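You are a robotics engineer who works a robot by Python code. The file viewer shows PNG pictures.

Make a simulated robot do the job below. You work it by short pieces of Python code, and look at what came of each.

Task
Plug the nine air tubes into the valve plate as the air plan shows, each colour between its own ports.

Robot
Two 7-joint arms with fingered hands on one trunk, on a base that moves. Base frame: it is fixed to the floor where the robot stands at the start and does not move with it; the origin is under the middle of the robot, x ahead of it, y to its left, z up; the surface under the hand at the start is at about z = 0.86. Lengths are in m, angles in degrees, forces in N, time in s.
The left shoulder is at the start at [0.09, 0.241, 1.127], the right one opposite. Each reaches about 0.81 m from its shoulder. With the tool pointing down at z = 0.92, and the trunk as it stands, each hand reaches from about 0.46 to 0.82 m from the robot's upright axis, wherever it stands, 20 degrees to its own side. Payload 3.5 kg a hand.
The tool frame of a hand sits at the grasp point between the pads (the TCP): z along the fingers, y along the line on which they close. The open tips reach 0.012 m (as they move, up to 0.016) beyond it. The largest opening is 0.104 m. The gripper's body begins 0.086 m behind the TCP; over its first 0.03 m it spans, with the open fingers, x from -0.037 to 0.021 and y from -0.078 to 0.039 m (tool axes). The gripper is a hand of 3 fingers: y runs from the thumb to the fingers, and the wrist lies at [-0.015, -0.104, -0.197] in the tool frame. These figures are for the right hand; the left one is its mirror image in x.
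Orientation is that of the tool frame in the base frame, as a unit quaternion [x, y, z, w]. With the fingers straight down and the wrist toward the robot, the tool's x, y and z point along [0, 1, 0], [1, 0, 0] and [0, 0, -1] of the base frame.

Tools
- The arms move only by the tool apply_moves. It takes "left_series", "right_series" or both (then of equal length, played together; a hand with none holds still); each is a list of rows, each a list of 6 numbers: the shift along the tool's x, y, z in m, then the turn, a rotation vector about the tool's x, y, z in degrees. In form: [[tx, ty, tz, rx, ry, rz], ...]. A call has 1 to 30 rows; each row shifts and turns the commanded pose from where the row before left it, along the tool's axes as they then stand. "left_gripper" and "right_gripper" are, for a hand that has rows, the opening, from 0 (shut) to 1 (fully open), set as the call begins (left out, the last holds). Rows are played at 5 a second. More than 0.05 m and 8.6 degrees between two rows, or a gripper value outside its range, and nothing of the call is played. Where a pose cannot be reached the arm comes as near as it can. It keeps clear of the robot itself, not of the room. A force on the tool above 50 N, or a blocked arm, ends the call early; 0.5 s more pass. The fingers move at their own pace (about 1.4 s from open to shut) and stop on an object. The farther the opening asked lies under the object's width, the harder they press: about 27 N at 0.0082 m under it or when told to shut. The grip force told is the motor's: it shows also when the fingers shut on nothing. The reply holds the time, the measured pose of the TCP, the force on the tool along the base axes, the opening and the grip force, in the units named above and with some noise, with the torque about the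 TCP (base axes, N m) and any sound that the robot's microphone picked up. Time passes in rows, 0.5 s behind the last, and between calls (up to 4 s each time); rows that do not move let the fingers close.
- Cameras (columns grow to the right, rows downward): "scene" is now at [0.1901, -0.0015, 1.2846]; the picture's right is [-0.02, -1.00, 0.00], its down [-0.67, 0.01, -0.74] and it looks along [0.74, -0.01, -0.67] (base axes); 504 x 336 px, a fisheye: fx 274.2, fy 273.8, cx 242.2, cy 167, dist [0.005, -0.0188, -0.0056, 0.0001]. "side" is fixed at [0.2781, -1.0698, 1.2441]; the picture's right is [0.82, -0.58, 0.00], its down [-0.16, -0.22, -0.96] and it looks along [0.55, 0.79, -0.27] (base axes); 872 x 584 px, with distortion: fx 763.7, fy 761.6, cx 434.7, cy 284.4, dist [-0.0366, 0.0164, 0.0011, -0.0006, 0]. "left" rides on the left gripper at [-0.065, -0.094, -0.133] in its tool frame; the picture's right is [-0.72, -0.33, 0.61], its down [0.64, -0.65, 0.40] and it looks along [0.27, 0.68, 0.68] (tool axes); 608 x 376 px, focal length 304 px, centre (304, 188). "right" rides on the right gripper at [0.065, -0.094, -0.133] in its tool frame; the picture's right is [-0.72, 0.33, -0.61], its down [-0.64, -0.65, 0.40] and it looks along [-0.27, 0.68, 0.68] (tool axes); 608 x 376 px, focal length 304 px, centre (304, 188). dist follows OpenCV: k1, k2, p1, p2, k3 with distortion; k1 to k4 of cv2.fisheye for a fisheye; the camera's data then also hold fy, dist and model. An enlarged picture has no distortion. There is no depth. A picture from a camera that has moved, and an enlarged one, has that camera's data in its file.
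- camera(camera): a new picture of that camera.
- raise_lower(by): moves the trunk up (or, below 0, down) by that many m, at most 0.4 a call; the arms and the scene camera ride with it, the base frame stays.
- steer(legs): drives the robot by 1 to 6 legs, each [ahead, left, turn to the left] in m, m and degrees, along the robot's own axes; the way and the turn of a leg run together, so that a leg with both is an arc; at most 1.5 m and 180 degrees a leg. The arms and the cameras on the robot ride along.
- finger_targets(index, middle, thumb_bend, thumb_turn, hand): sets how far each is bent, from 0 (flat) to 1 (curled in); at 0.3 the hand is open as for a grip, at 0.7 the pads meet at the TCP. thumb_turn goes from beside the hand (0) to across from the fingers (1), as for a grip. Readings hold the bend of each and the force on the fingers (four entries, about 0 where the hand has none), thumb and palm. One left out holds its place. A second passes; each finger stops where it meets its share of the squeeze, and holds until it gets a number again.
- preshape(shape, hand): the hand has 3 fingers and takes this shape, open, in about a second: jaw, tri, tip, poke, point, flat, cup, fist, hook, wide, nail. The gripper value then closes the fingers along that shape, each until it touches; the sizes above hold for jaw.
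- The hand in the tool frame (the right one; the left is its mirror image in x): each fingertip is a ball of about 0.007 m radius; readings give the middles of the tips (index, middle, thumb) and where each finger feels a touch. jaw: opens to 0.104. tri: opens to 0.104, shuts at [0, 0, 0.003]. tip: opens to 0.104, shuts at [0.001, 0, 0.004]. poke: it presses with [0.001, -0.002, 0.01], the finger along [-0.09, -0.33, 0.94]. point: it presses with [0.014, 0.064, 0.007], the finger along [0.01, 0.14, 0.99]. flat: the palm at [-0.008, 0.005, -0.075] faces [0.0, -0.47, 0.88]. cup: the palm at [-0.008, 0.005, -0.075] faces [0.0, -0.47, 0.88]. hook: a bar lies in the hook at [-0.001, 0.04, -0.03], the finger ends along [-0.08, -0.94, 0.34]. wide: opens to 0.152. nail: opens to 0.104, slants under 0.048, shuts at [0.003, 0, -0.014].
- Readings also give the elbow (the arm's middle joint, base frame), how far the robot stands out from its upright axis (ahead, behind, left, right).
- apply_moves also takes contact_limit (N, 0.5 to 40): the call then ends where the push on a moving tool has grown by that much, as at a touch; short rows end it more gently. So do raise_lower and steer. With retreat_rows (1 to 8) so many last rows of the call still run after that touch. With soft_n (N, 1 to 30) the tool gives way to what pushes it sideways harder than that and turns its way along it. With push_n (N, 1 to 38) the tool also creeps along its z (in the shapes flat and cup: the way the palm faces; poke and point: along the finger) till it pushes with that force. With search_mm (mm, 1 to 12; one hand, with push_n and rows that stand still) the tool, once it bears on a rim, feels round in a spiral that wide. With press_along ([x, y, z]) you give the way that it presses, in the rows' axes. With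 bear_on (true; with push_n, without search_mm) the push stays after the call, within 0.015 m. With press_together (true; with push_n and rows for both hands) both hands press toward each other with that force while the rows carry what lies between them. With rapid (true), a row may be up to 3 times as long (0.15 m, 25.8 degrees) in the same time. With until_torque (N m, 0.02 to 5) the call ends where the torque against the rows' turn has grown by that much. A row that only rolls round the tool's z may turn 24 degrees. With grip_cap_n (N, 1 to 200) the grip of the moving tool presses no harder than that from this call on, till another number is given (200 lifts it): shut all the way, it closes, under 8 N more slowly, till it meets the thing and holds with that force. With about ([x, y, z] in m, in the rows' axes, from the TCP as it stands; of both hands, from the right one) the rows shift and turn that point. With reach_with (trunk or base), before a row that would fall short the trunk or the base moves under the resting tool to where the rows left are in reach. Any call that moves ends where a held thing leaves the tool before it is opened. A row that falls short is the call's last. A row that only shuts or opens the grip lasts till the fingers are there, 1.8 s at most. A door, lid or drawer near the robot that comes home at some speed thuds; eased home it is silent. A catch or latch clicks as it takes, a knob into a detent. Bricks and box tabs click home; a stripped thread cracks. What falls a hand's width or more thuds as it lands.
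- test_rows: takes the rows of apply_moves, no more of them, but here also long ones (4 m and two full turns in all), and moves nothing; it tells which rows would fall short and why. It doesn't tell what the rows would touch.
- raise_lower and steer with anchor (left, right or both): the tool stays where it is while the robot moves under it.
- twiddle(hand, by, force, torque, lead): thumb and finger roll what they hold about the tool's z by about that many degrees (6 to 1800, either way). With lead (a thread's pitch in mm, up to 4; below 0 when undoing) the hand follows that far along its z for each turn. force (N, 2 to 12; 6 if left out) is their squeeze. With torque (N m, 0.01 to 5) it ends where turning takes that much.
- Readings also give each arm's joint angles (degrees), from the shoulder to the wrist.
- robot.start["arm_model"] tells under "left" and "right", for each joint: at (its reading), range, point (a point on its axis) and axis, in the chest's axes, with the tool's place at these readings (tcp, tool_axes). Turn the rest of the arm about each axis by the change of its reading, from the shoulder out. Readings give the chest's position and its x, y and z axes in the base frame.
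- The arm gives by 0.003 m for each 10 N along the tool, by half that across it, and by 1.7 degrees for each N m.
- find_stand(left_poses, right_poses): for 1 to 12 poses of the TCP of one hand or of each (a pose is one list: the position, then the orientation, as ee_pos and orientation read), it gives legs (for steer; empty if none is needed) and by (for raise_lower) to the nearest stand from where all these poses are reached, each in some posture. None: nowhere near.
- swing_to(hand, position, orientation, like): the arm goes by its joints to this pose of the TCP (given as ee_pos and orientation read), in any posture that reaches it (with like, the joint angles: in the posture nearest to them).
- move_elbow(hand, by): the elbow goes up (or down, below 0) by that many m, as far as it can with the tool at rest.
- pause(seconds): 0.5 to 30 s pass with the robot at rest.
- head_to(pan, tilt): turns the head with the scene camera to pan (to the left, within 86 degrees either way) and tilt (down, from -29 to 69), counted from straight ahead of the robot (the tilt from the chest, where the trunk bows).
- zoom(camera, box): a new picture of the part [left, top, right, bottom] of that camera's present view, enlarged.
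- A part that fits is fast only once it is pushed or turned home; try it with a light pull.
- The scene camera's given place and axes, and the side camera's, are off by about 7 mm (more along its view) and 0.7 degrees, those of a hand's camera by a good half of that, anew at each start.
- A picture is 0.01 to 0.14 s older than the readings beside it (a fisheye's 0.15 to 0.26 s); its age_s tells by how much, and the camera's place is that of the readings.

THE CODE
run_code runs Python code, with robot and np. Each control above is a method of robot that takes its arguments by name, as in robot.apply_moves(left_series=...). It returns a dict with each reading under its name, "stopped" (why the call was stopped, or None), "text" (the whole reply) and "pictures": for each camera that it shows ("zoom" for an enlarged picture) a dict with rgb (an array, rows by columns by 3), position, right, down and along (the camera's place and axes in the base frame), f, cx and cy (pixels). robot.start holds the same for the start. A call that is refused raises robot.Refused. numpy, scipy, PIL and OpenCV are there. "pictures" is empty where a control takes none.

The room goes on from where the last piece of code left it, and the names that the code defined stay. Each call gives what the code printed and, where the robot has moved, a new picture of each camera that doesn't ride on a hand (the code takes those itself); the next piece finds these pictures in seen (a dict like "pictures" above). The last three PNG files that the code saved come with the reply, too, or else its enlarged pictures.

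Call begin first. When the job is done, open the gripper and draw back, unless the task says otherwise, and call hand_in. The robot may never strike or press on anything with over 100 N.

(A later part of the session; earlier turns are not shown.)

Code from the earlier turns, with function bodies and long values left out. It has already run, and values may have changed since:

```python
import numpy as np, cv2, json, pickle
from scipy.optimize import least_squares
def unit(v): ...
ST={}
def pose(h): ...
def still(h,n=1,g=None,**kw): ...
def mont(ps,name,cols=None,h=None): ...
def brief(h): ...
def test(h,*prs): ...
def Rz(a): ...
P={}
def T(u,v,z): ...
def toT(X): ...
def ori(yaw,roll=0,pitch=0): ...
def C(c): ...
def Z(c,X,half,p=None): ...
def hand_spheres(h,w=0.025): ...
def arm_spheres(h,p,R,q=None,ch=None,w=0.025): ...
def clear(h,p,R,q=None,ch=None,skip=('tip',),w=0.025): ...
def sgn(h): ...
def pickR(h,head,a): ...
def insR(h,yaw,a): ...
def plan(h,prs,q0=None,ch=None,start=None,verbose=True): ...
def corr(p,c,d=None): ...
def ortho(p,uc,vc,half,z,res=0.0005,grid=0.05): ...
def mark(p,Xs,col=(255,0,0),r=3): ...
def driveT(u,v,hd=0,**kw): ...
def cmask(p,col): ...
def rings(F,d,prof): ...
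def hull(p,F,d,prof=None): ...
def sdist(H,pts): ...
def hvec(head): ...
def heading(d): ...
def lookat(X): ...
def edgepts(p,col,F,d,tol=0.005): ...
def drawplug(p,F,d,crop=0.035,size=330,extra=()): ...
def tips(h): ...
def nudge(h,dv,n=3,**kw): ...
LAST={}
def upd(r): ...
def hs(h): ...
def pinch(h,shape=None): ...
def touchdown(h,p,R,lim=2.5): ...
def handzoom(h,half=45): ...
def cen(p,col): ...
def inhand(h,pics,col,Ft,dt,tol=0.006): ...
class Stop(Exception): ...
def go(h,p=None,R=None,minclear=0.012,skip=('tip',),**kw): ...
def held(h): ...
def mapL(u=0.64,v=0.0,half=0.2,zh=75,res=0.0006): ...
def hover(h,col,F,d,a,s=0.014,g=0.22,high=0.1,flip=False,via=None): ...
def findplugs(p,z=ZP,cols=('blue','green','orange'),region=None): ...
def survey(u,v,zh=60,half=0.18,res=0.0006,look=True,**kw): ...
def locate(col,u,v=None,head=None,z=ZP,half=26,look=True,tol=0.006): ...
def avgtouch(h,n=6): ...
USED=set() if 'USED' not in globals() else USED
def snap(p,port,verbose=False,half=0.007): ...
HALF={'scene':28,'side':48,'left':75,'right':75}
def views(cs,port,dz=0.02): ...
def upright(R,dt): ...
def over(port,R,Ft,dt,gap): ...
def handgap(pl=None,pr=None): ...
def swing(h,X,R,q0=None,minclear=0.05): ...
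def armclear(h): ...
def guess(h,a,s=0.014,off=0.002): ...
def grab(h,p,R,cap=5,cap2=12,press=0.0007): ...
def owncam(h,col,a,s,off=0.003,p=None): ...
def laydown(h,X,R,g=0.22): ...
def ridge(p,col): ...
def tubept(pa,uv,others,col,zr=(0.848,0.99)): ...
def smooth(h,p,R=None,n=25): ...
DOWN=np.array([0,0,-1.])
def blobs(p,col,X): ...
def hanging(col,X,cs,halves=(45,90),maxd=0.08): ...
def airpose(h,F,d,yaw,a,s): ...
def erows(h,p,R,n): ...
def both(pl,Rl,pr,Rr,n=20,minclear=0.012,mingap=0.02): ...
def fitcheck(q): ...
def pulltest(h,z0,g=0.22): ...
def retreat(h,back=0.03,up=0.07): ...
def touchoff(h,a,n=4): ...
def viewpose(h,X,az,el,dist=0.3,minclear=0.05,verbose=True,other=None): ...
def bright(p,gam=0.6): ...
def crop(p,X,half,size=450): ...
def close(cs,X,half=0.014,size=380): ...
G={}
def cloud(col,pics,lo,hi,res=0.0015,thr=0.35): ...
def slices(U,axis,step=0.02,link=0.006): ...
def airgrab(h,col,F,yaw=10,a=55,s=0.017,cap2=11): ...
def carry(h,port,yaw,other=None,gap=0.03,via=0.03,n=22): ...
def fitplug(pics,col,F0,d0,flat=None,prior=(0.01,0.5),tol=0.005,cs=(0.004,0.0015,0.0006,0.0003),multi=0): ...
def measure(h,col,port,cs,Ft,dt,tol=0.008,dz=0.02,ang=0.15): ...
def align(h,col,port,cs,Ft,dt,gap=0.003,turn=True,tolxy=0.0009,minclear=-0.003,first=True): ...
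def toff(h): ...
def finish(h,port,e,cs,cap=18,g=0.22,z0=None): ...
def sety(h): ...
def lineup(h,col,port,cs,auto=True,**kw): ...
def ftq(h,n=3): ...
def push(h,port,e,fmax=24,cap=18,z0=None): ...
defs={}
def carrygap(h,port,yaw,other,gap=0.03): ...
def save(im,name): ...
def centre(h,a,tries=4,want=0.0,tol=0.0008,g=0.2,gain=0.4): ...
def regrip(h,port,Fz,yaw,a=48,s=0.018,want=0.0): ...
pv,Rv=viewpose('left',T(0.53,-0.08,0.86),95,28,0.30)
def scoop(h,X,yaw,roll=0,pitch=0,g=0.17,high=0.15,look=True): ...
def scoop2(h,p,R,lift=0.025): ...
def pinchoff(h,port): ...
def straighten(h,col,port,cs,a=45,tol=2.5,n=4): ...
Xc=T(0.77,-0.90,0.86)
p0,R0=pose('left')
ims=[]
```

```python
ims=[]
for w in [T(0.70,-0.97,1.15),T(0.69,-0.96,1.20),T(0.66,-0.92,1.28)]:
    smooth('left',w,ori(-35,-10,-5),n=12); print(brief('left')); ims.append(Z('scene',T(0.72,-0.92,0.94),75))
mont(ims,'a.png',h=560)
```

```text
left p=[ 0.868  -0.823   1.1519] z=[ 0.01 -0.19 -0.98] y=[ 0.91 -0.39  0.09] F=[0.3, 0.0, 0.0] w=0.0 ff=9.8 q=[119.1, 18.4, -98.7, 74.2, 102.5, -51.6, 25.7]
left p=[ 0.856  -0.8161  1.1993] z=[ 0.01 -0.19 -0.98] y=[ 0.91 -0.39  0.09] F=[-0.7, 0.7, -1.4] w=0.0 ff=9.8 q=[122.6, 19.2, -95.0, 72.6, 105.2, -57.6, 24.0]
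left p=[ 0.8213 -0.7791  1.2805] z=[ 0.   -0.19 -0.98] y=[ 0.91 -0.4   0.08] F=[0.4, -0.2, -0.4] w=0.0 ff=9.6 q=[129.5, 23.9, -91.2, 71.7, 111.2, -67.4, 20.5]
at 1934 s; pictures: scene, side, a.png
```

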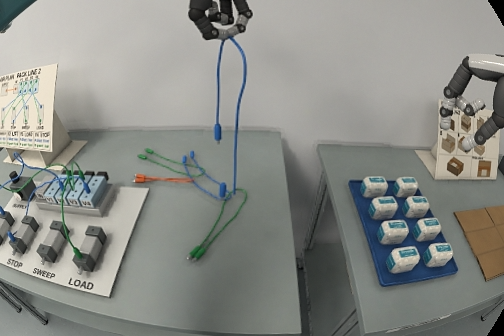

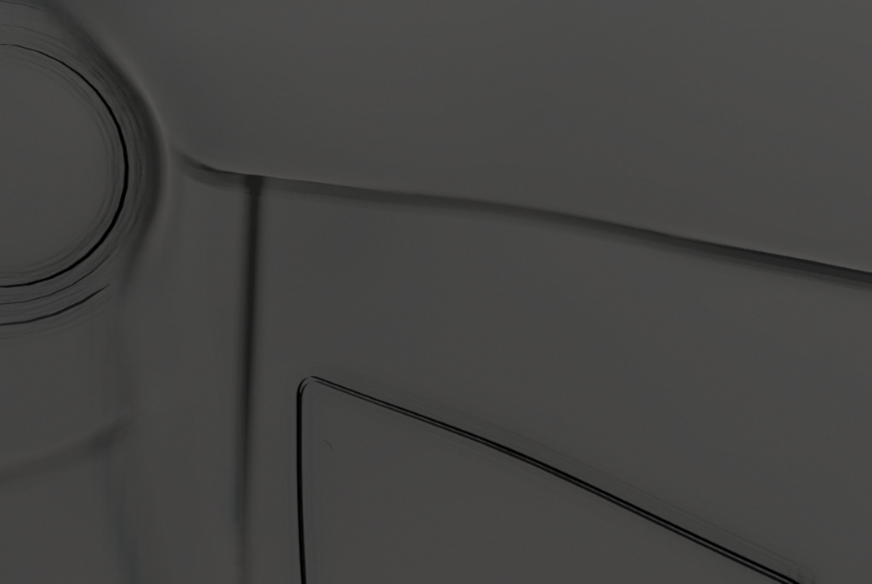

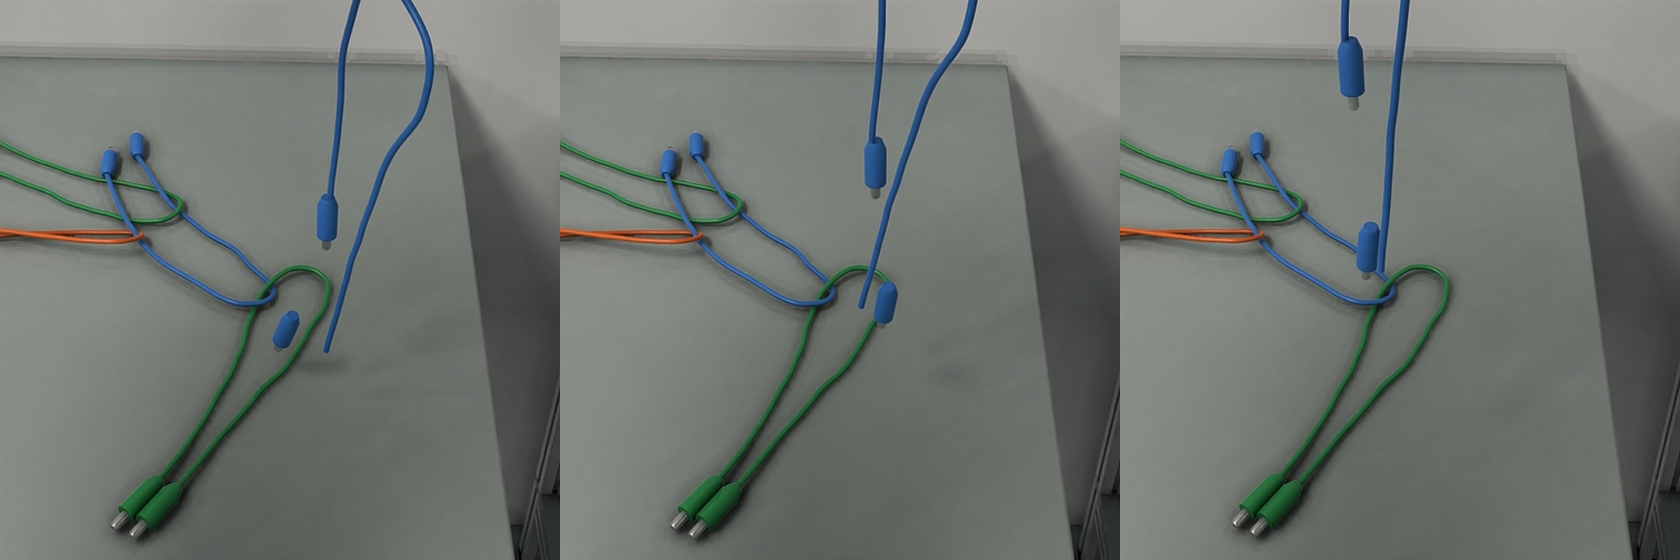

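```python
smooth('left',T(0.63,-0.94,1.35),ori(-35,-15,-10),n=16); print(brief('left'))
driveT(0.10,-0.44); print(toT(pose('left')[0]),toT(pose('right')[0]))
smooth('left',T(0.63,-0.44,1.31),ori(-35,-20,-10),n=12)
print(ST['right_shape'])
go('right',T(0.60,-0.60,1.10),insR('right',20,50),g=0.33,quiet=True); 
e=toT(ST['right_elbow']); print(e)
if e[2]<1.2: upd(robot.move_elbow(hand='right',by=float(1.22-e[2])))
print(brief('right'),toT(ST['right_elbow']))
upd(robot.pause(seconds=15))
X=T(0.615,-0.47,1.025); lookat(X)
mont([Z('scene',X+[0,0,0.03],80),C('right')],'a.png',h=450)
F,d,ims,q=hanging('blue',X,['scene','right'],maxd=0.06); mont(ims,'b.png')
```

```text
left p=[ 0.7936 -0.8057  1.351 ] z=[ 0.05 -0.31 -0.95] y=[ 0.92 -0.36  0.17] F=[0.8, 0.1, -0.7] w=0.0 ff=9.8 q=[134.9, 24.0, -87.5, 72.0, 114.2, -67.4, 26.8]
base [ 0.0975 -0.443 ] 0.7
[ 0.6219 -0.4186  1.3508] [ 0.4957 -0.6874  1.2416]
tip
[ 0.3551 -0.8847  1.0784]
right p=[ 0.7025 -0.4787  1.0992] z=[-0.33  0.55 -0.77] y=[ 0.86  0.51 -0.  ] F=[0.2, 0.1, 0.3] w=0.0337 ff=0.2 q=[101.9, 62.5, -88.9, 105.7, 112.2, -44.9, 30.4] [ 0.3327 -0.9362  1.2166]
hanging [ 0.6045 -0.457   1.032 ] [-0.04 -0.03 -1.  ] [(260, 0.37), (163, 0.69)]
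at 1968 s; pictures: scene, side, a.png, b.png
```

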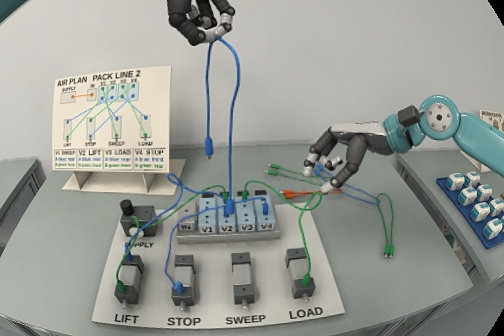

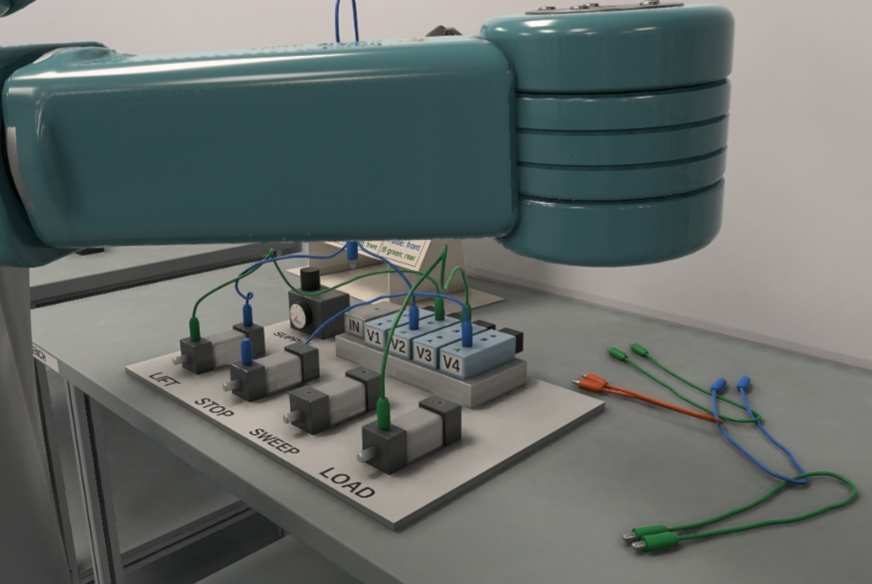

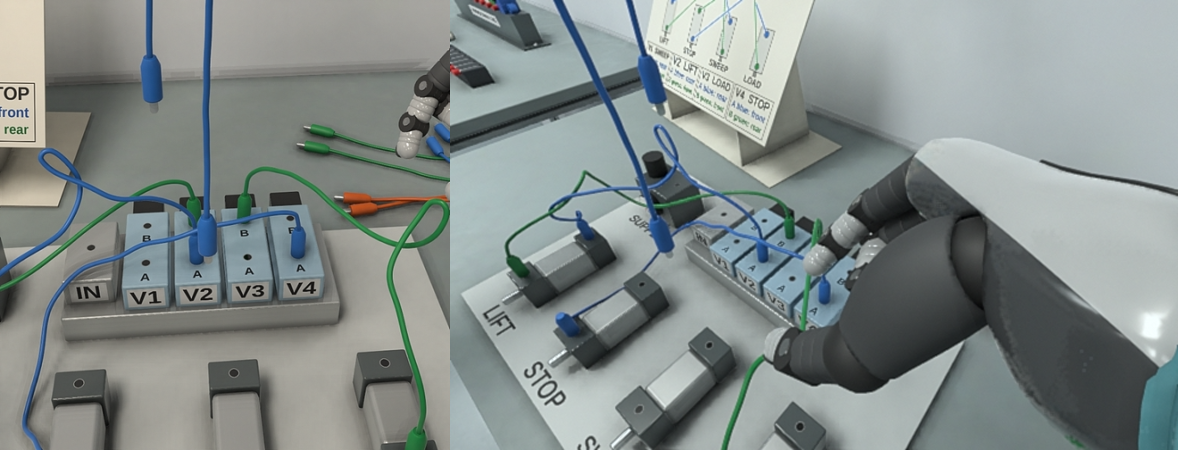

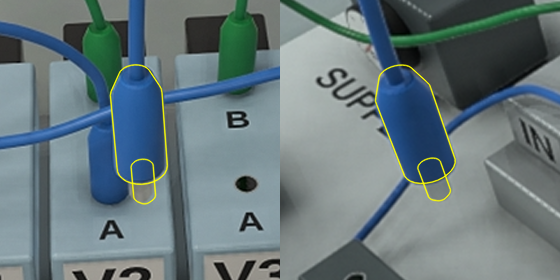

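```python
ims=airgrab('right','blue',F,yaw=20,a=50,cap2=7.9)
print([round(touchoff('right',50,4)*1000,1) for i in range(2)])
mont(ims,'b.png',h=300); sety('right')
o=(T(0.625,-0.465,1.145),ori(-30,-30,-10))
print(carrygap('right','V3A',20,o,-0.011),carrygap('right','V3A',20,o,0.03),test('left',o).split('\n')[0][:60])
Ft,dt=G['right']; R=Rz(20-heading(pose('right')[1][:,1]))@upright(pose('right')[1],dt)
both(T(0.65,-0.465,1.235),ori(-30,-30,-10),over('V3A',R,Ft,dt,0.08)+T(0.006,0,0),R,n=20)
print(toT(ST['right_elbow']),touchoff('right',50,4))
X=P['V3A']+[0,0,0.05]; lookat(X)
mont([Z('scene',X,30),Z('left',X,70),Z('side',X,50)],'a.png',h=400)
```

```text
air off -0.9 [(260, 0.96)]
air off -0.2 [(260, 0.96)]
touch off 2.4; touch off 1.0; touch off 0.7; t=1999.1 w=0.0045 ff=7.7 F=[-0.06, -0.28, 0.04] ffs=[8.7, 0.1, 8.8] tips=[0.0007, 0.009, 0.0052],[0.0015, -0.0138, 0.0031] touch=[[0.0008, 0.0048, 0.004], None, [0.0013, -0.0081, 0.0022]]
[-0.3, 0.6]
(0.079, 0.213) (0.066, 0.176) every row is in reach
[ 0.4352 -0.8229  1.1746] 0.0009403922010100742
at 2008 s; pictures: scene, side, b.png, a.png
```

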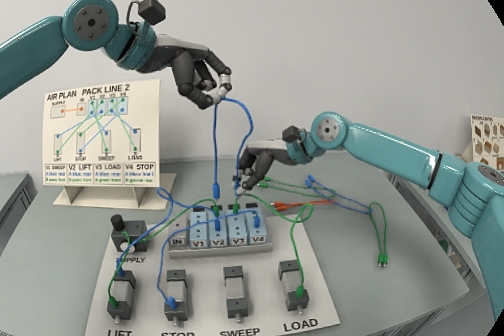

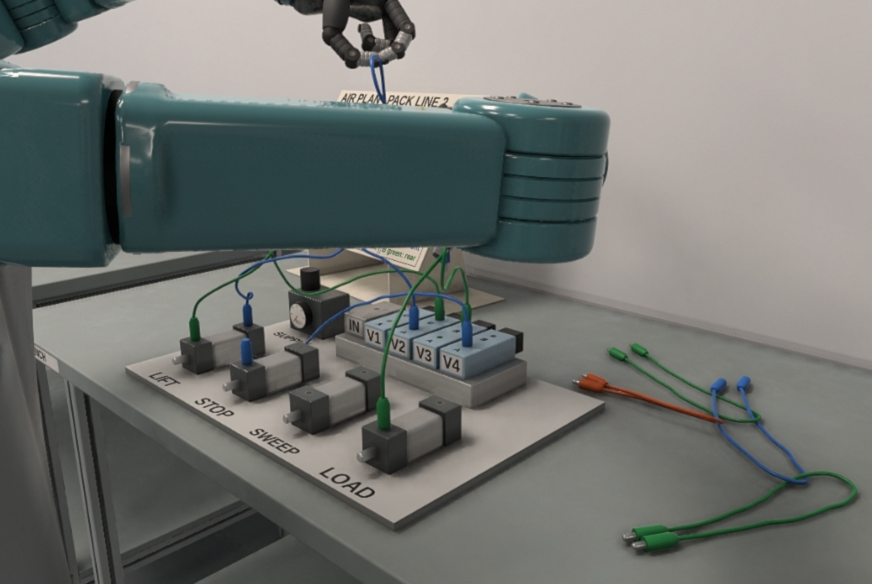

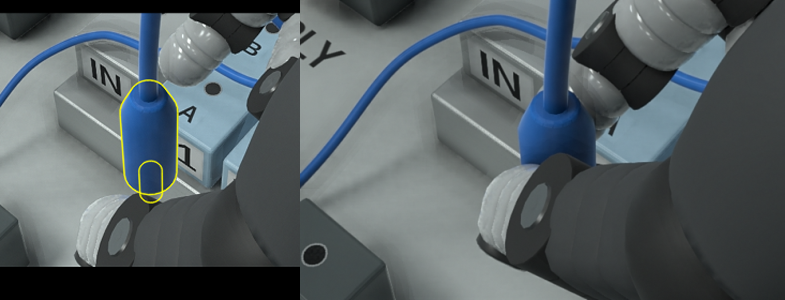

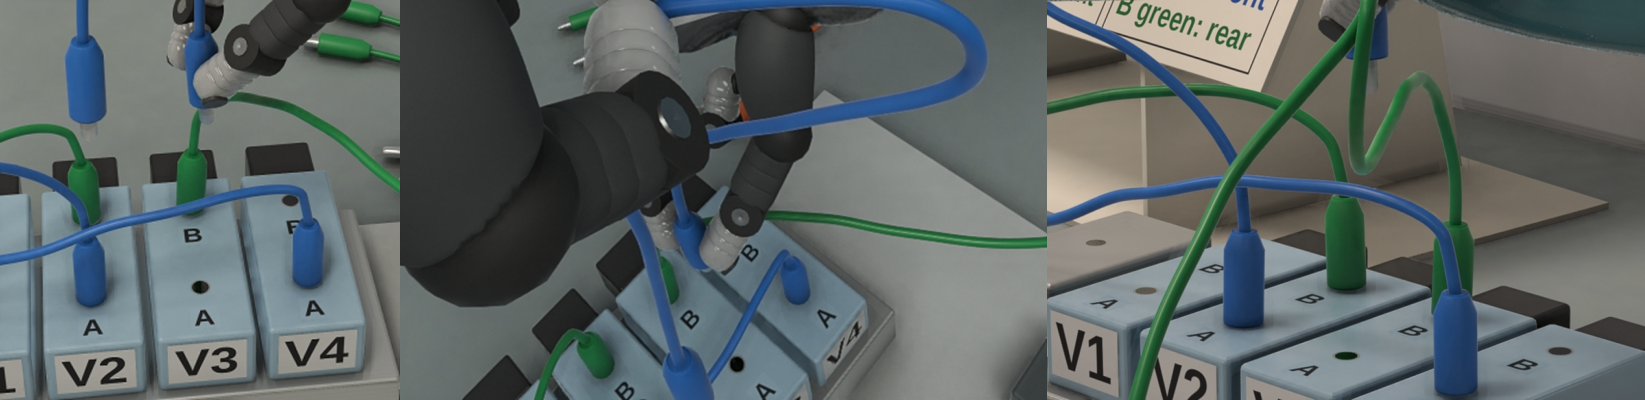

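```python
both(*o,over('V3A',R,Ft,dt,0.03)+T(0.009,0,0),R,n=18)
go('right',over('V3A',R,Ft,dt,0.018)+T(0.002,0,0),R,step=0.005,quiet=True,minclear=0.005)
still('right',3); print(toT(ST['right_elbow']),touchoff('right',50,4),hs('right'))
X=P['V3A']+[0,0,0.03]
mont([Z('scene',X,22),Z('left',X,60),Z('side',X,40)],'a.png',h=380)
lineup('right','blue','V3A',['side','scene','right'],auto=False)
print(G['e'],touchoff('right',50,3),hs('right'))
```

```text
[ 0.4323 -0.8158  1.1448] 0.0012303092114321255 t=2015.1 w=0.0039 ff=8.1 F=[0.24, 0.24, 0.33] ffs=[8.8, 0.0, 8.8] tips=[0.0007, 0.009, 0.0052],[0.0009, -0.0132, 0.0027] touch=[[0.002, 0.0052, 0.0045], None, [0.0009, -0.0072, 0.004]]
a=48 ytilt=-2 s=15.6 off=-2.4 offy=-1.9 | tilt=2.7 tip [ 2.5 -2.1 18.8] [(221, 0.59), (127, 0.61), (175, 0.68)] [(3, [-0.0, -0.1]), (1, [-0.5, 0.4]), (1, [0.3, 0.9])]
  no port seen
a=48 ytilt=-1 s=14.7 off=-1.3 offy=-0.6 | tilt=2.5 tip [ 0.2 -0.   3.3] [(227, 0.61), (126, 0.61), (178, 0.61)] [(3, [-0.1, -0.0]), None, (1, [-0.0, 1.1])]
[-0.0002 -0.     -0.0033] 0.0010695457866426092 t=2017.8 w=0.0039 ff=7.8 F=[0.55, -0.19, 1.17] ffs=[8.8, 0.0, 8.9] tips=[0.0007, 0.009, 0.0052],[0.0009, -0.0132, 0.0027] touch=[[0.0012, 0.0044, 0.005], None, [0.0003, -0.0085, 0.004]]
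at 2018 s; pictures: scene, side, a.png, b.png
```

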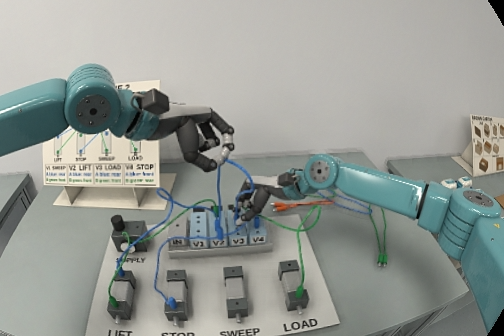

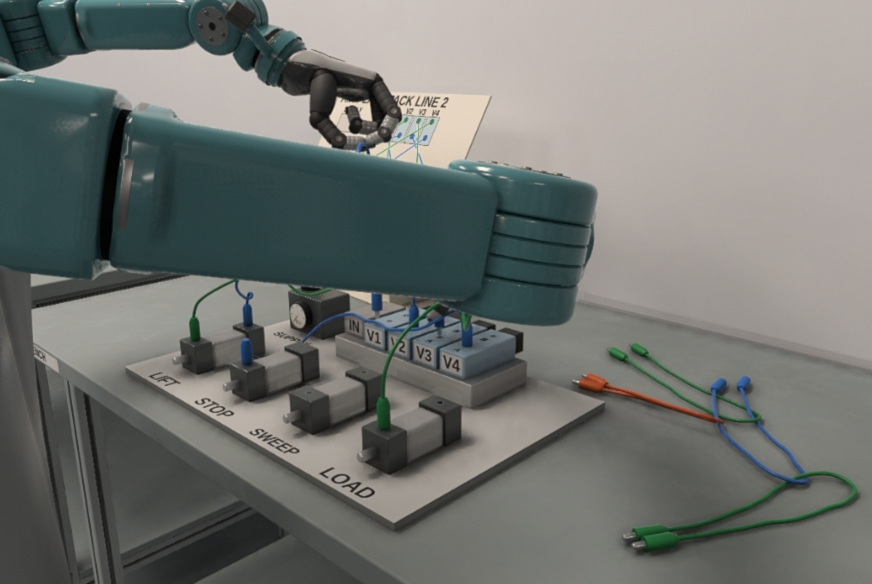

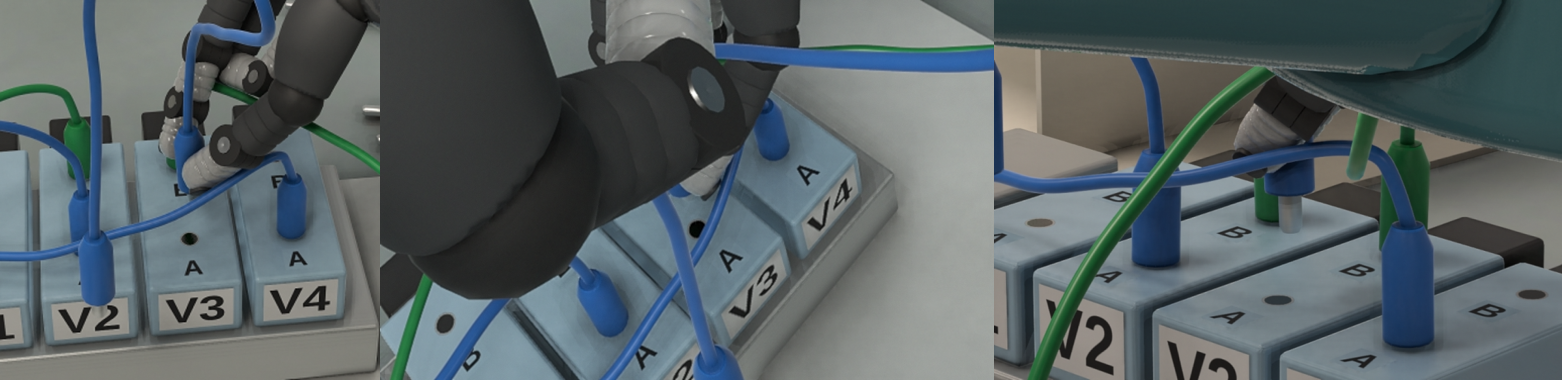

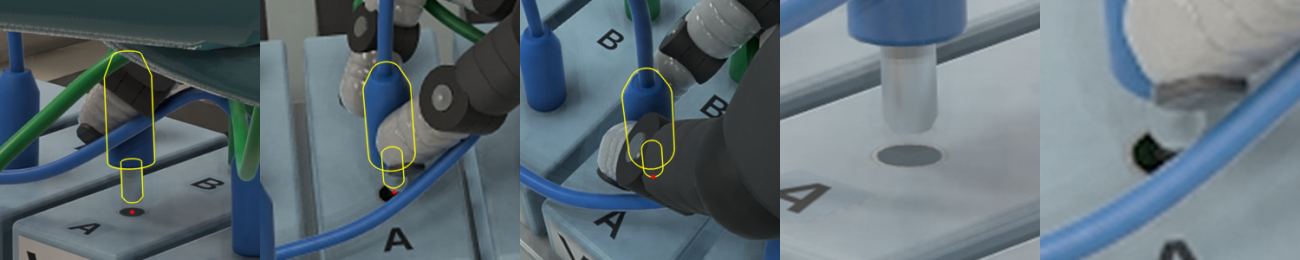

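```python
nudge('right',T(0.0015,0.0015,0),4); print(hs('right'))
mont(close(['side','scene'],P['V3A']+[0,0,0.003],size=420),'a.png')
```

```text
t=2018.9 w=0.0039 ff=7.9 F=[-0.54, -0.3, 1.17] ffs=[8.9, 0.1, 8.9] tips=[0.0007, 0.009, 0.0052],[0.0009, -0.0132, 0.0027] touch=[[0.0016, 0.0047, 0.0051], None, [0.0011, -0.0079, 0.0041]]
at 2019 s; pictures: scene, side, a.png
```

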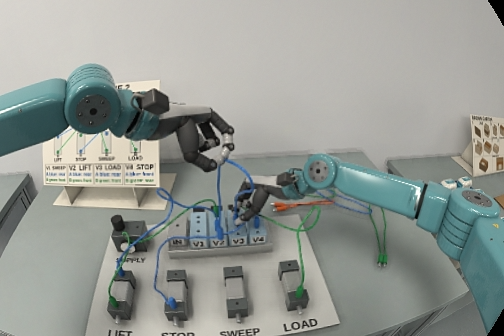

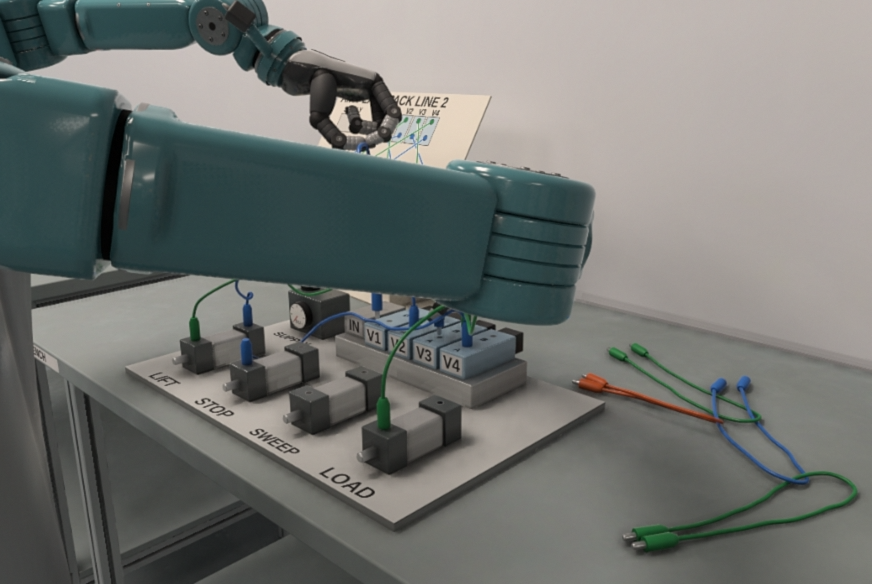

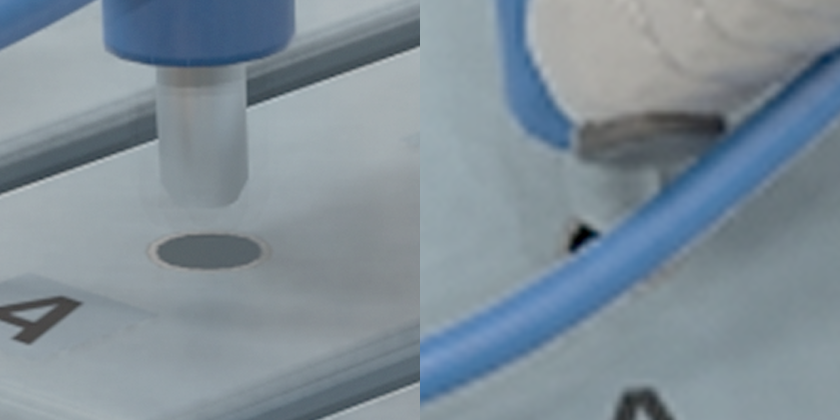

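```python
open('lib32.py','w').write('''
def push(h,port,e,fmax=24,cap=18,z0=None):
    first=z0 is None
    if first:
        z0=pose(h)[0][2]+e[2]; nudge(h,[e[0]*0.5,e[1]*0.5,min(0,e[2]+0.0015)],6); fb=np.array(LAST[h+'_mean force']); fb[2]=np.clip(fb[2],0,2); G['fb']=fb
    else: still(h,3); fb=G.get('fb0',np.zeros(3))
    dep=lambda:(z0-pose(h)[0][2])*1000; log=[]; snapd=False; f=np.array(LAST[h+'_mean force'])-fb; entered=not first; firm=False; tot=np.zeros(2)
    for i in range(44):
        fl=np.hypot(f[0],f[1]); lat=np.clip(f[:2]*0.00025,-0.0007,0.0007)*(fl>0.35); kw={}
        if np.linalg.norm(tot+lat)>0.003: lat=lat*0; fl=0
        tot+=lat
        if entered and not firm and f[2]>4.5: kw=dict(grip_cap_n=cap); firm=True; log.append('firm')
        dz=-0.001 if not entered else (-0.0014 if fl<1.2 else -0.0003)
        r=nudge(h,[lat[0],lat[1],dz],4,**kw); f=np.array(LAST[h+'_mean force'])-fb; ft=toT(f); log.append('%.1f:%.1f(%.1f,%.1f)[%.0f]'%(dep(),f[2],ft[0],ft[1],toff(h)*1000))
        if 'snap' in r['text'] or 'click' in r['text']: snapd=True; break
        if r['stopped'] or not held(h): log.append(str(r['stopped'])+' held=%s'%held(h)); break
        if not entered and f[2]>3.3:
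            if dep()<1.0: log.append('ON RIM?'); break
            entered=True
        if f[2]>fmax or np.hypot(f[0],f[1])>8 or dep()>17: log.append('LIMIT %s %s'%(f,ST[h+'_wrist_torque'])); break
    print('push base',toT(fb).round(1),' '.join(log),'SNAP' if snapd else '','lat',(toT(np.r_[tot,0])*1000).round(1)); return snapd,z0
''')
exec(open('lib32.py').read())
mont(finish('right','V3A',T(0.0004,-0.0004,-0.0033),['side','scene']),'a.png')
```

```text
push base [-0.  -0.5  1.1] -1.0:0.0(-0.2,0.4)[-1] -1.6:0.3(0.1,0.3)[-1] -0.5:1.0(-0.2,-0.1)[-1] -0.1:1.6(-0.6,-0.3)[0] 1.2:2.5(-0.6,-0.0)[-1] 1.4:3.0(-0.7,0.2)[-0] 1.7:4.2(-0.5,0.6)[0] 3.0:5.7(-0.6,0.3)[1] firm 3.6:5.9(-0.5,0.0)[0] 3.9:7.9(-0.9,-0.3)[0] 4.2:9.1(-1.3,-0.3)[1] 4.2:9.2(-1.2,-0.6)[1] 4.3:9.8(-0.0,-0.3)[1] 4.6:10.9(-1.2,-0.4)[1] 4.7:10.6(-0.9,-0.6)[-0] 4.9:13.0(-0.4,0.3)[1] 5.2:14.7(-0.3,-0.4)[-1] 5.4:16.1(0.2,0.3)[-1] 6.6:17.4(-0.2,0.3)[-0] 6.9:18.8(-0.5,-0.6)[-0] 6.1:20.6(-0.7,-0.2)[1] 6.2:20.5(-0.4,0.2)[1] 7.4:23.6(-0.3,-0.9)[0] 7.7:23.9(-0.3,-0.3)[1] 9.7:25.5(0.0,-0.3)[-1] LIMIT [ 0.09 -0.26 25.47] [0.01, 0.03, 0.02]  lat [-2.9 -0.5  0. ]
t=2049.9 w=0.003 ff=18.1 F=[0.17, -0.73, 26.54] ffs=[22.4, 0.1, 22.2] tips=[0.0031, 0.0071, 0.003],[0.0041, -0.0136, 0.0026] touch=[[0.0019, 0.0032, 0.0037], None, [0.0035, -0.0089, 0.003]]
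Traceback (most recent call last):
  File "code176", line 24, in <module>
    mont(finish('right','V3A',T(0.0004,-0.0004,-0.0033),['side','scene']),'a.png')
         ~~~~~~^^^^^^^^^^^^^^^^^^^^^^^^^^^^^^^^^^^^^^^^^^^^^^^^^^^^^^^^^^
Stop: no snap
at 2050 s; pictures: scene, side, a.png
```

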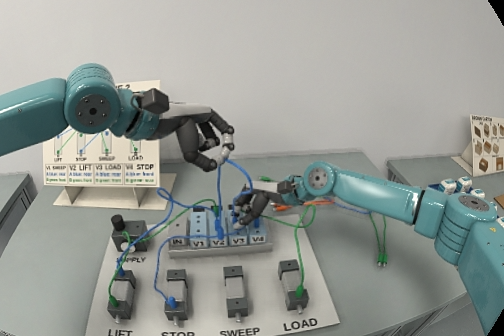

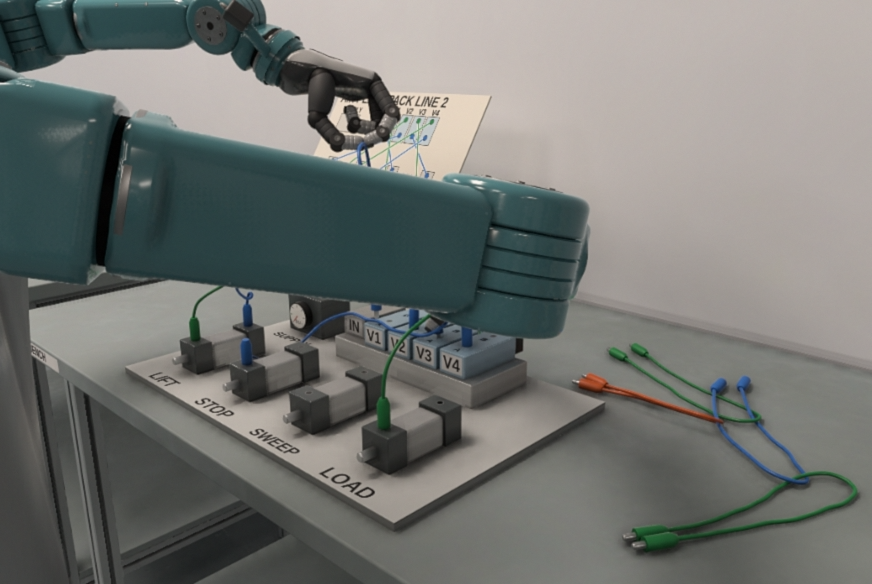

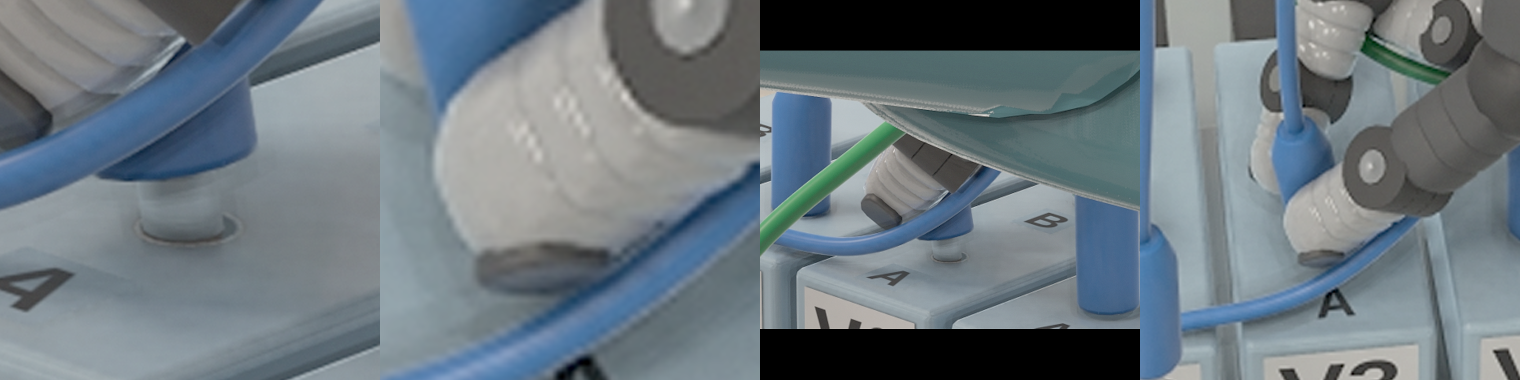

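```python
open('lib33.py','w').write('''
def fitin(pics,col,port,d0,h0,tol=0.004):
    "plug whose stem is in the port: lean and height of the sleeve's face"
    A=P[port]+[0,0,-0.002]
    def un(x):
        d=unit([x[0]*0.05,x[1]*0.05,-1]); return A-d*(0.002+x[2]*0.001),d
    x0=np.array([-d0[0]/d0[2]/0.05,-d0[1]/d0[2]/0.05,h0*1000]); E=[edgepts(p,col,*un(x0),tol) for p in pics]
    def res(x,c):
        F,d=un(x); out=[]
        for p,(pts,sc) in zip(pics,E):
            if len(pts)==0: continue
            s=(sdist(hull(p,F,d),pts)+0.5)/sc+0.0001
            cc=np.where(s>0,(2 if c>0.001 else 1.3)*c,c); out.append(s/np.sqrt(1+(s/cc)**2)/0.0003/np.sqrt(max(len(pts),100))*8)
        return np.concatenate(out+[(x-x0)*np.array([0.3,0.3,0.3])])
    def jac(x,c):
        r0=res(x,c); return np.array([(res(x+e,c)-r0)/0.04 for e in 0.04*np.eye(3)]).T
    best=None; rng=np.random.default_rng(0); cs=(0.0015,0.0006,0.0003)
    for x,cc in [(x0,cs),(x0,cs[1:])]+[(x0+rng.normal(size=3)*1.0,cs[1:]) for i in range(3)]:
        for c in cc: s=least_squares(res,x,jac=jac,args=(c,),max_nfev=12,ftol=1e-4); x=s.x
        if best is None or s.cost<best.cost: best=s
    F,d=un(best.x)
    q=[round(float(np.mean(np.abs((sdist(hull(p,F,d),pts)+0.5)/sc+0.0001)<0.0005)),2) if len(pts) else 0 for p,(pts,sc) in zip(pics,E)]
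    return F,d,best.x[2]*0.001,q
def lean(col,port,cs,d0,h0):
    pics=views(cs,port,0.015); F,d,hh,q=fitin(pics,col,port,d0,h0)
    G['ims']=[drawplug(x,F,d,0.035,300,[P[port]]) for x in pics]
    return d,hh,q
def unload(h,to=2.5):
    still(h,3)
    for i in range(10):
        f=LAST[h+'_mean force'][2]
        if f<to: break
        nudge(h,[0,0,float(np.clip((f-to)*0.0005,0.001,0.004))],3)
def vpush(h,col,port,cs,d=DOWN,hh=0.006,cap=18,fmax=24,gain=0.7):
    "push with the lean kept small by the pictures"
    log=[]; firm=False; still(h,3); f=np.array(LAST[h+'_mean force'])
    for i in range(30):
        d,hh,q=lean(col,port,cs,d,hh); t=np.degrees(np.arccos(-d[2])); lat=np.clip(d[:2]*0.022*gain,-0.0015,0.0015)*(t>1.0); kw={}
        if not firm and f[2]>5 and t<3: kw=dict(grip_cap_n=cap); firm=True
        dz=-0.0016 if t<3 else (-0.0004 if t<5 else 0)
        if f[2]>10 and t>=5: dz=0.002
        r=nudge(h,[lat[0],lat[1],dz],4,**kw); f=np.array(LAST[h+'_mean force']); ft=toT(f); dd=toT(d)*57.3
        log.append('h%.1f(%.0f,%.0f)>%.1f(%.1f,%.1f)[%.0f]'%(hh*1000,dd[0],dd[1],f[2],ft[0],ft[1],toff(h)*1000))
        if 'snap' in r['text'] or 'click' in r['text']: print('vpush',' '.join(log),'SNAP'); USED.add(port); return True
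        if r['stopped'] or not held(h) or f[2]>fmax or np.hypot(f[0],f[1])>8: break
    print('vpush',' '.join(log),r['stopped'],held(h),q); return False
def seat(h,col,port,cs,**kw):
    if not vpush(h,col,port,cs,**kw):
        print(hs(h)); mont(G['ims']+close(cs[:2],P[port]+[0,0,0.003],size=300),'a.png'); raise Stop('no snap')
    if not pulltest(h,pose(h)[0][2]+0.012):
        print(hs(h)); mont(close(cs[:2],P[port]+[0,0,0.01],0.03),'a.png'); raise Stop('pull test open')
    retreat(h); mont(close(cs[:2],P[port]+[0,0,0.012],0.03,300),'a.png')
''')
exec(open('lib33.py').read())
unload('right',3.5); still('right',3,g=0.0,grip_cap_n=8); print(hs('right'))
upd(robot.move_elbow(hand='right',by=0.05)); print(toT(ST['right_elbow']),brief('right'))
cs=['side','scene','right']
d,hh,q=lean('blue','V3A',cs,unit(T(0.12,-0.1,-1)),0.006); print(toT(d)*57.3,hh,q); mont(G['ims'],'a.png')
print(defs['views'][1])
```

```text
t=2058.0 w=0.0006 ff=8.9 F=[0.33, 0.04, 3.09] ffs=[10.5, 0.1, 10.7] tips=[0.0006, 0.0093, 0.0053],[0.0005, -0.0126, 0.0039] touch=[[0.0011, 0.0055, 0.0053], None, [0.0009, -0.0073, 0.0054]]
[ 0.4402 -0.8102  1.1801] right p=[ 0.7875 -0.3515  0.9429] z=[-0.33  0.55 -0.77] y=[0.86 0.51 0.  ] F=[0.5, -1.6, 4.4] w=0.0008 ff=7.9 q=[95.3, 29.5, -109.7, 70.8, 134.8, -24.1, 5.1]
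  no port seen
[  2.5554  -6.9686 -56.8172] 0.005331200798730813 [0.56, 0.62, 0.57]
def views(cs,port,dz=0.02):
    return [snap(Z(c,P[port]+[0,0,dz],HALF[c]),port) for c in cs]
at 2060 s; pictures: scene, side, a.png
```

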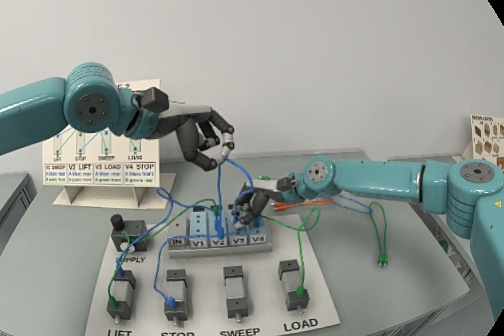

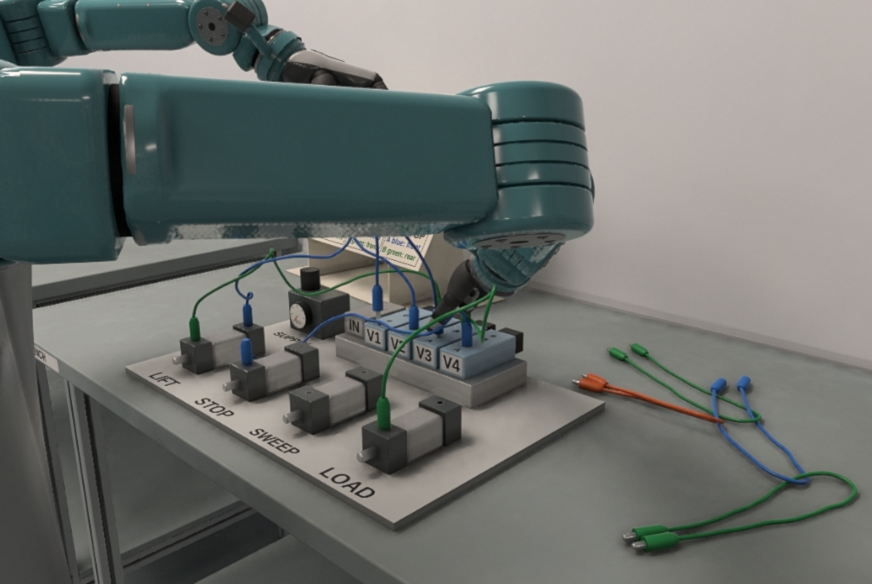

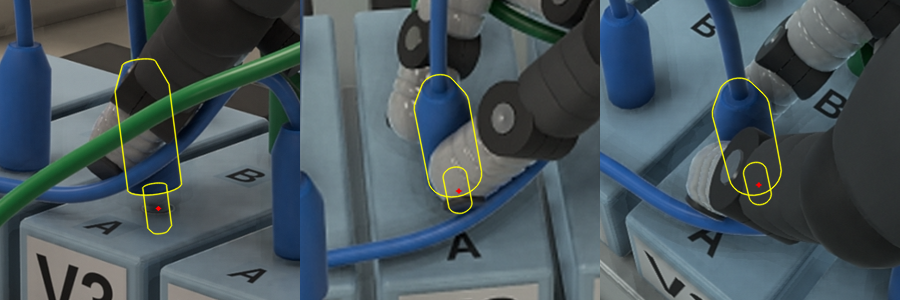

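```python
open('lib34.py','w').write('''
import io,contextlib
SN={}
def views(cs,port,dz=0.02):
    out=[]
    for c in cs:
        p=Z(c,P[port]+[0,0,dz],HALF[c])
        with contextlib.redirect_stdout(io.StringIO()):
            q=snap(p,port)
            if 'snap' not in q and c in ('scene','side'):
                k=SN.get(c)
                if k is None or np.linalg.norm(k[0]-p['position'])>0.015 or k[2]!=port:
                    w=snap(Z(c,P[port],HALF[c]*2.6),port); k=(p['position'],w['snap'][1],port) if 'snap' in w else None
                if k:
                    SN[c]=k; sc=p['f']/((P[port]-p['position'])@p['along']); q=dict(p); q['cx']+=k[1][0]*sc/1000; q['cy']+=k[1][1]*sc/1000; q['snap']=(0,k[1])
            elif 'snap' in q: SN[c]=(p['position'],q['snap'][1],port)
        out.append(q)
    return out
''')
exec(open('lib34.py').read())
print([p.get('snap') for p in views(cs,'V3A')])
seat('right','blue','V3A',cs,d=d,hh=hh)
```

```text
[(3, [-0.0, 0.0]), (0, [-0.6, 0.4]), (1, [0.5, 0.2])]
vpush h5.6(3,-6)>4.3(-0.4,1.0)[-2] h5.5(2,-5)>3.8(-0.4,1.8)[-0] h5.5(2,-3)>4.9(-1.0,0.7)[-1] h6.7(2,-3)>5.1(-1.1,2.0)[-0] h5.4(1,-1)>6.0(-0.9,1.9)[1] h5.5(-0,-1)>8.8(-0.8,1.8)[0] h5.1(-1,-2)>8.6(-0.5,1.9)[0] h5.0(-1,-2)>10.5(-0.4,2.1)[-0] h4.4(-2,-1)>12.7(-0.0,2.1)[-1] h4.0(-1,-2)>12.9(0.8,2.7)[1] h3.8(-1,-0)>11.4(1.1,3.5)[-2] SNAP
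pull 11.8:9.0 11.6:7.2 11.3:3.5 11.1:2.6 11.1:1.4 10.9:-0.0 10.8:0.0 10.6:0.0 9.8:0.0 8.8:-1.5 8.3:-2.7 HOLDS
at 2093 s; pictures: scene, side, a.png
```

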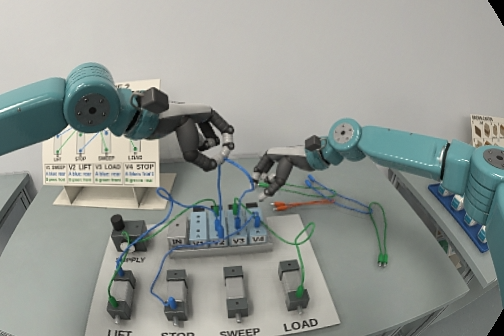

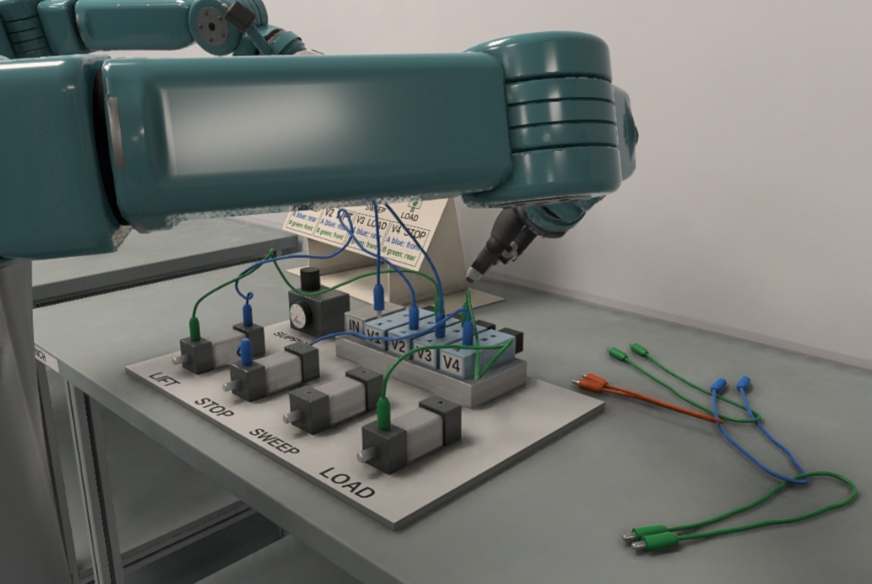

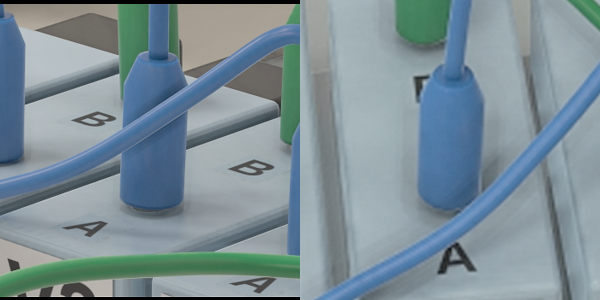

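```python
go('right',T(0.60,-0.68,1.07),insR('right',20,50),g=0.33,quiet=True)
smooth('left',T(0.59,-0.48,1.145),ori(-10,-25,0),n=12)
smooth('left',T(0.575,-0.53,1.135),ori(5,-25,0),n=14); print(brief('left'),handgap())
upd(robot.pause(seconds=14))
X=T(0.575,-0.505,0.96); lookat(X)
mont([Z('scene',X+[0,0,0.03],80),C('right')],'a.png',h=450)
F,d,ims,q=hanging('blue',X,['scene','right'],maxd=0.05); mont(ims,'b.png')
```

```text
left p=[ 0.6622 -0.4141  1.134 ] z=[ 0.11 -0.4  -0.91] y=[0.96 0.27 0.  ] F=[-0.2, -0.7, -1.3] w=0.0 ff=10.0 q=[131.6, 10.7, -104.8, 105.1, 77.0, -60.1, 116.5] 0.143
hanging [ 0.5859 -0.51    0.9524] [ 0. -0. -1.] [(184, 0.95), (134, 0.48)]
at 2117 s; pictures: scene, side, a.png, b.png
```

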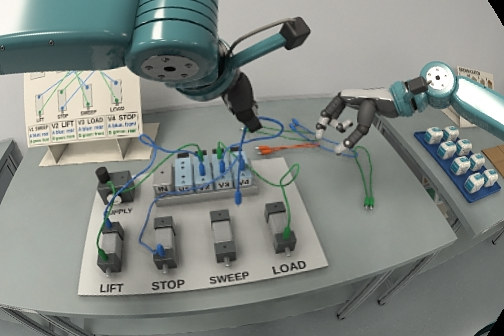

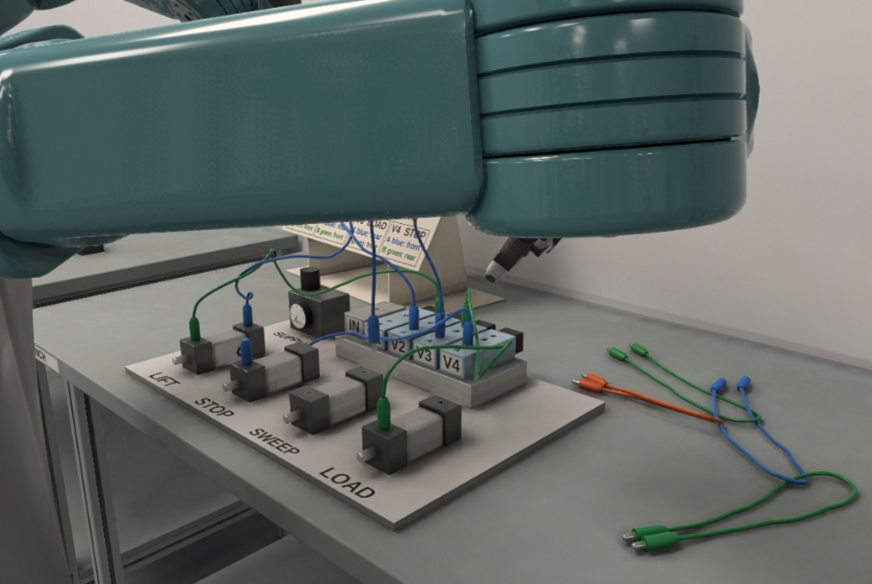

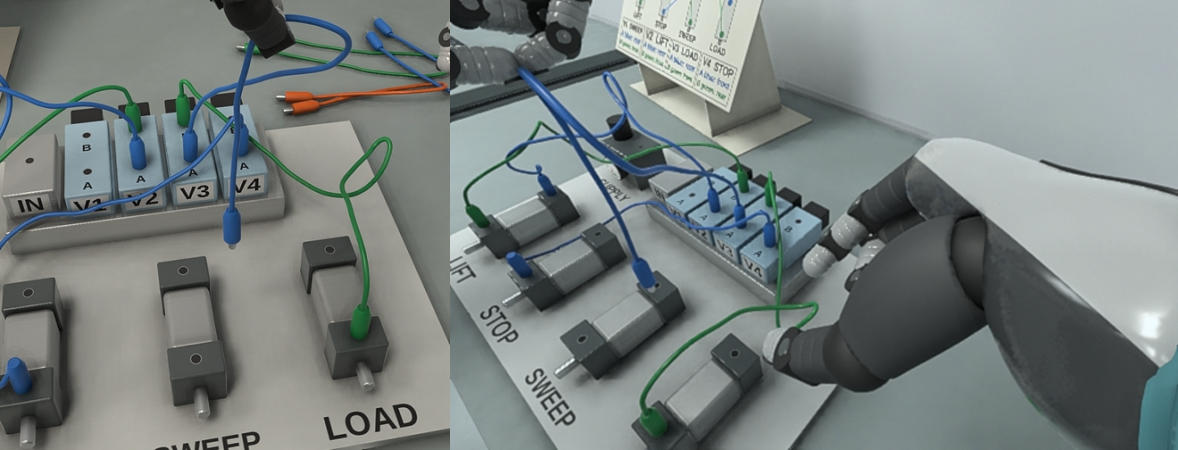

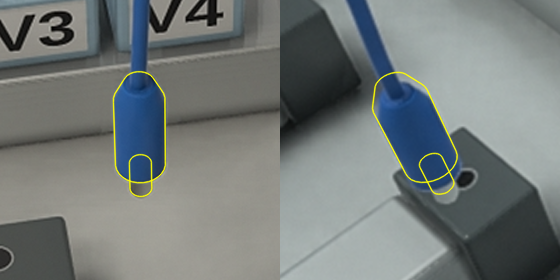

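```python
p_,R_,nv=airpose('right',F,DOWN,25,50,0.017); print(handgap(pr=(p_,R_)))
ims=airgrab('right','blue',F,yaw=25,a=50,cap2=7.9)
print([round(touchoff('right',50,4)*1000,1) for i in range(2)])
mont(ims,'b.png',h=300); sety('right')
for o in [(T(0.585,-0.525,1.025),ori(0,-35,0)),(T(0.60,-0.52,1.02),ori(-10,-40,0))]:
    print(carrygap('right','LOADr',30,o,-0.011),carrygap('right','LOADr',30,o,0.03),test('left',o).split('\n')[0][:60],clear('left',*o))
```

```text
0.045
air off 0.4 [(260, 0.86)]
touch off 1.0; touch off 0.5; t=2138.4 w=0.0045 ff=7.9 F=[-0.08, 0.13, -0.15] ffs=[8.7, 0.0, 8.6] tips=[0.0009, 0.0096, 0.004],[0.0, -0.0122, 0.0035] touch=[[0.001, 0.0063, 0.0045], None, [0.0, -0.007, 0.0037]]
[0.2, -0.4]
(0.085, 0.118) (0.065, 0.088) every row is in reach (0.1268, 'mid', 'valves')
(0.079, 0.116) (0.059, 0.088) every row is in reach (0.1117, 'mid', 'valves')
at 2141 s; pictures: scene, side, b.png
```

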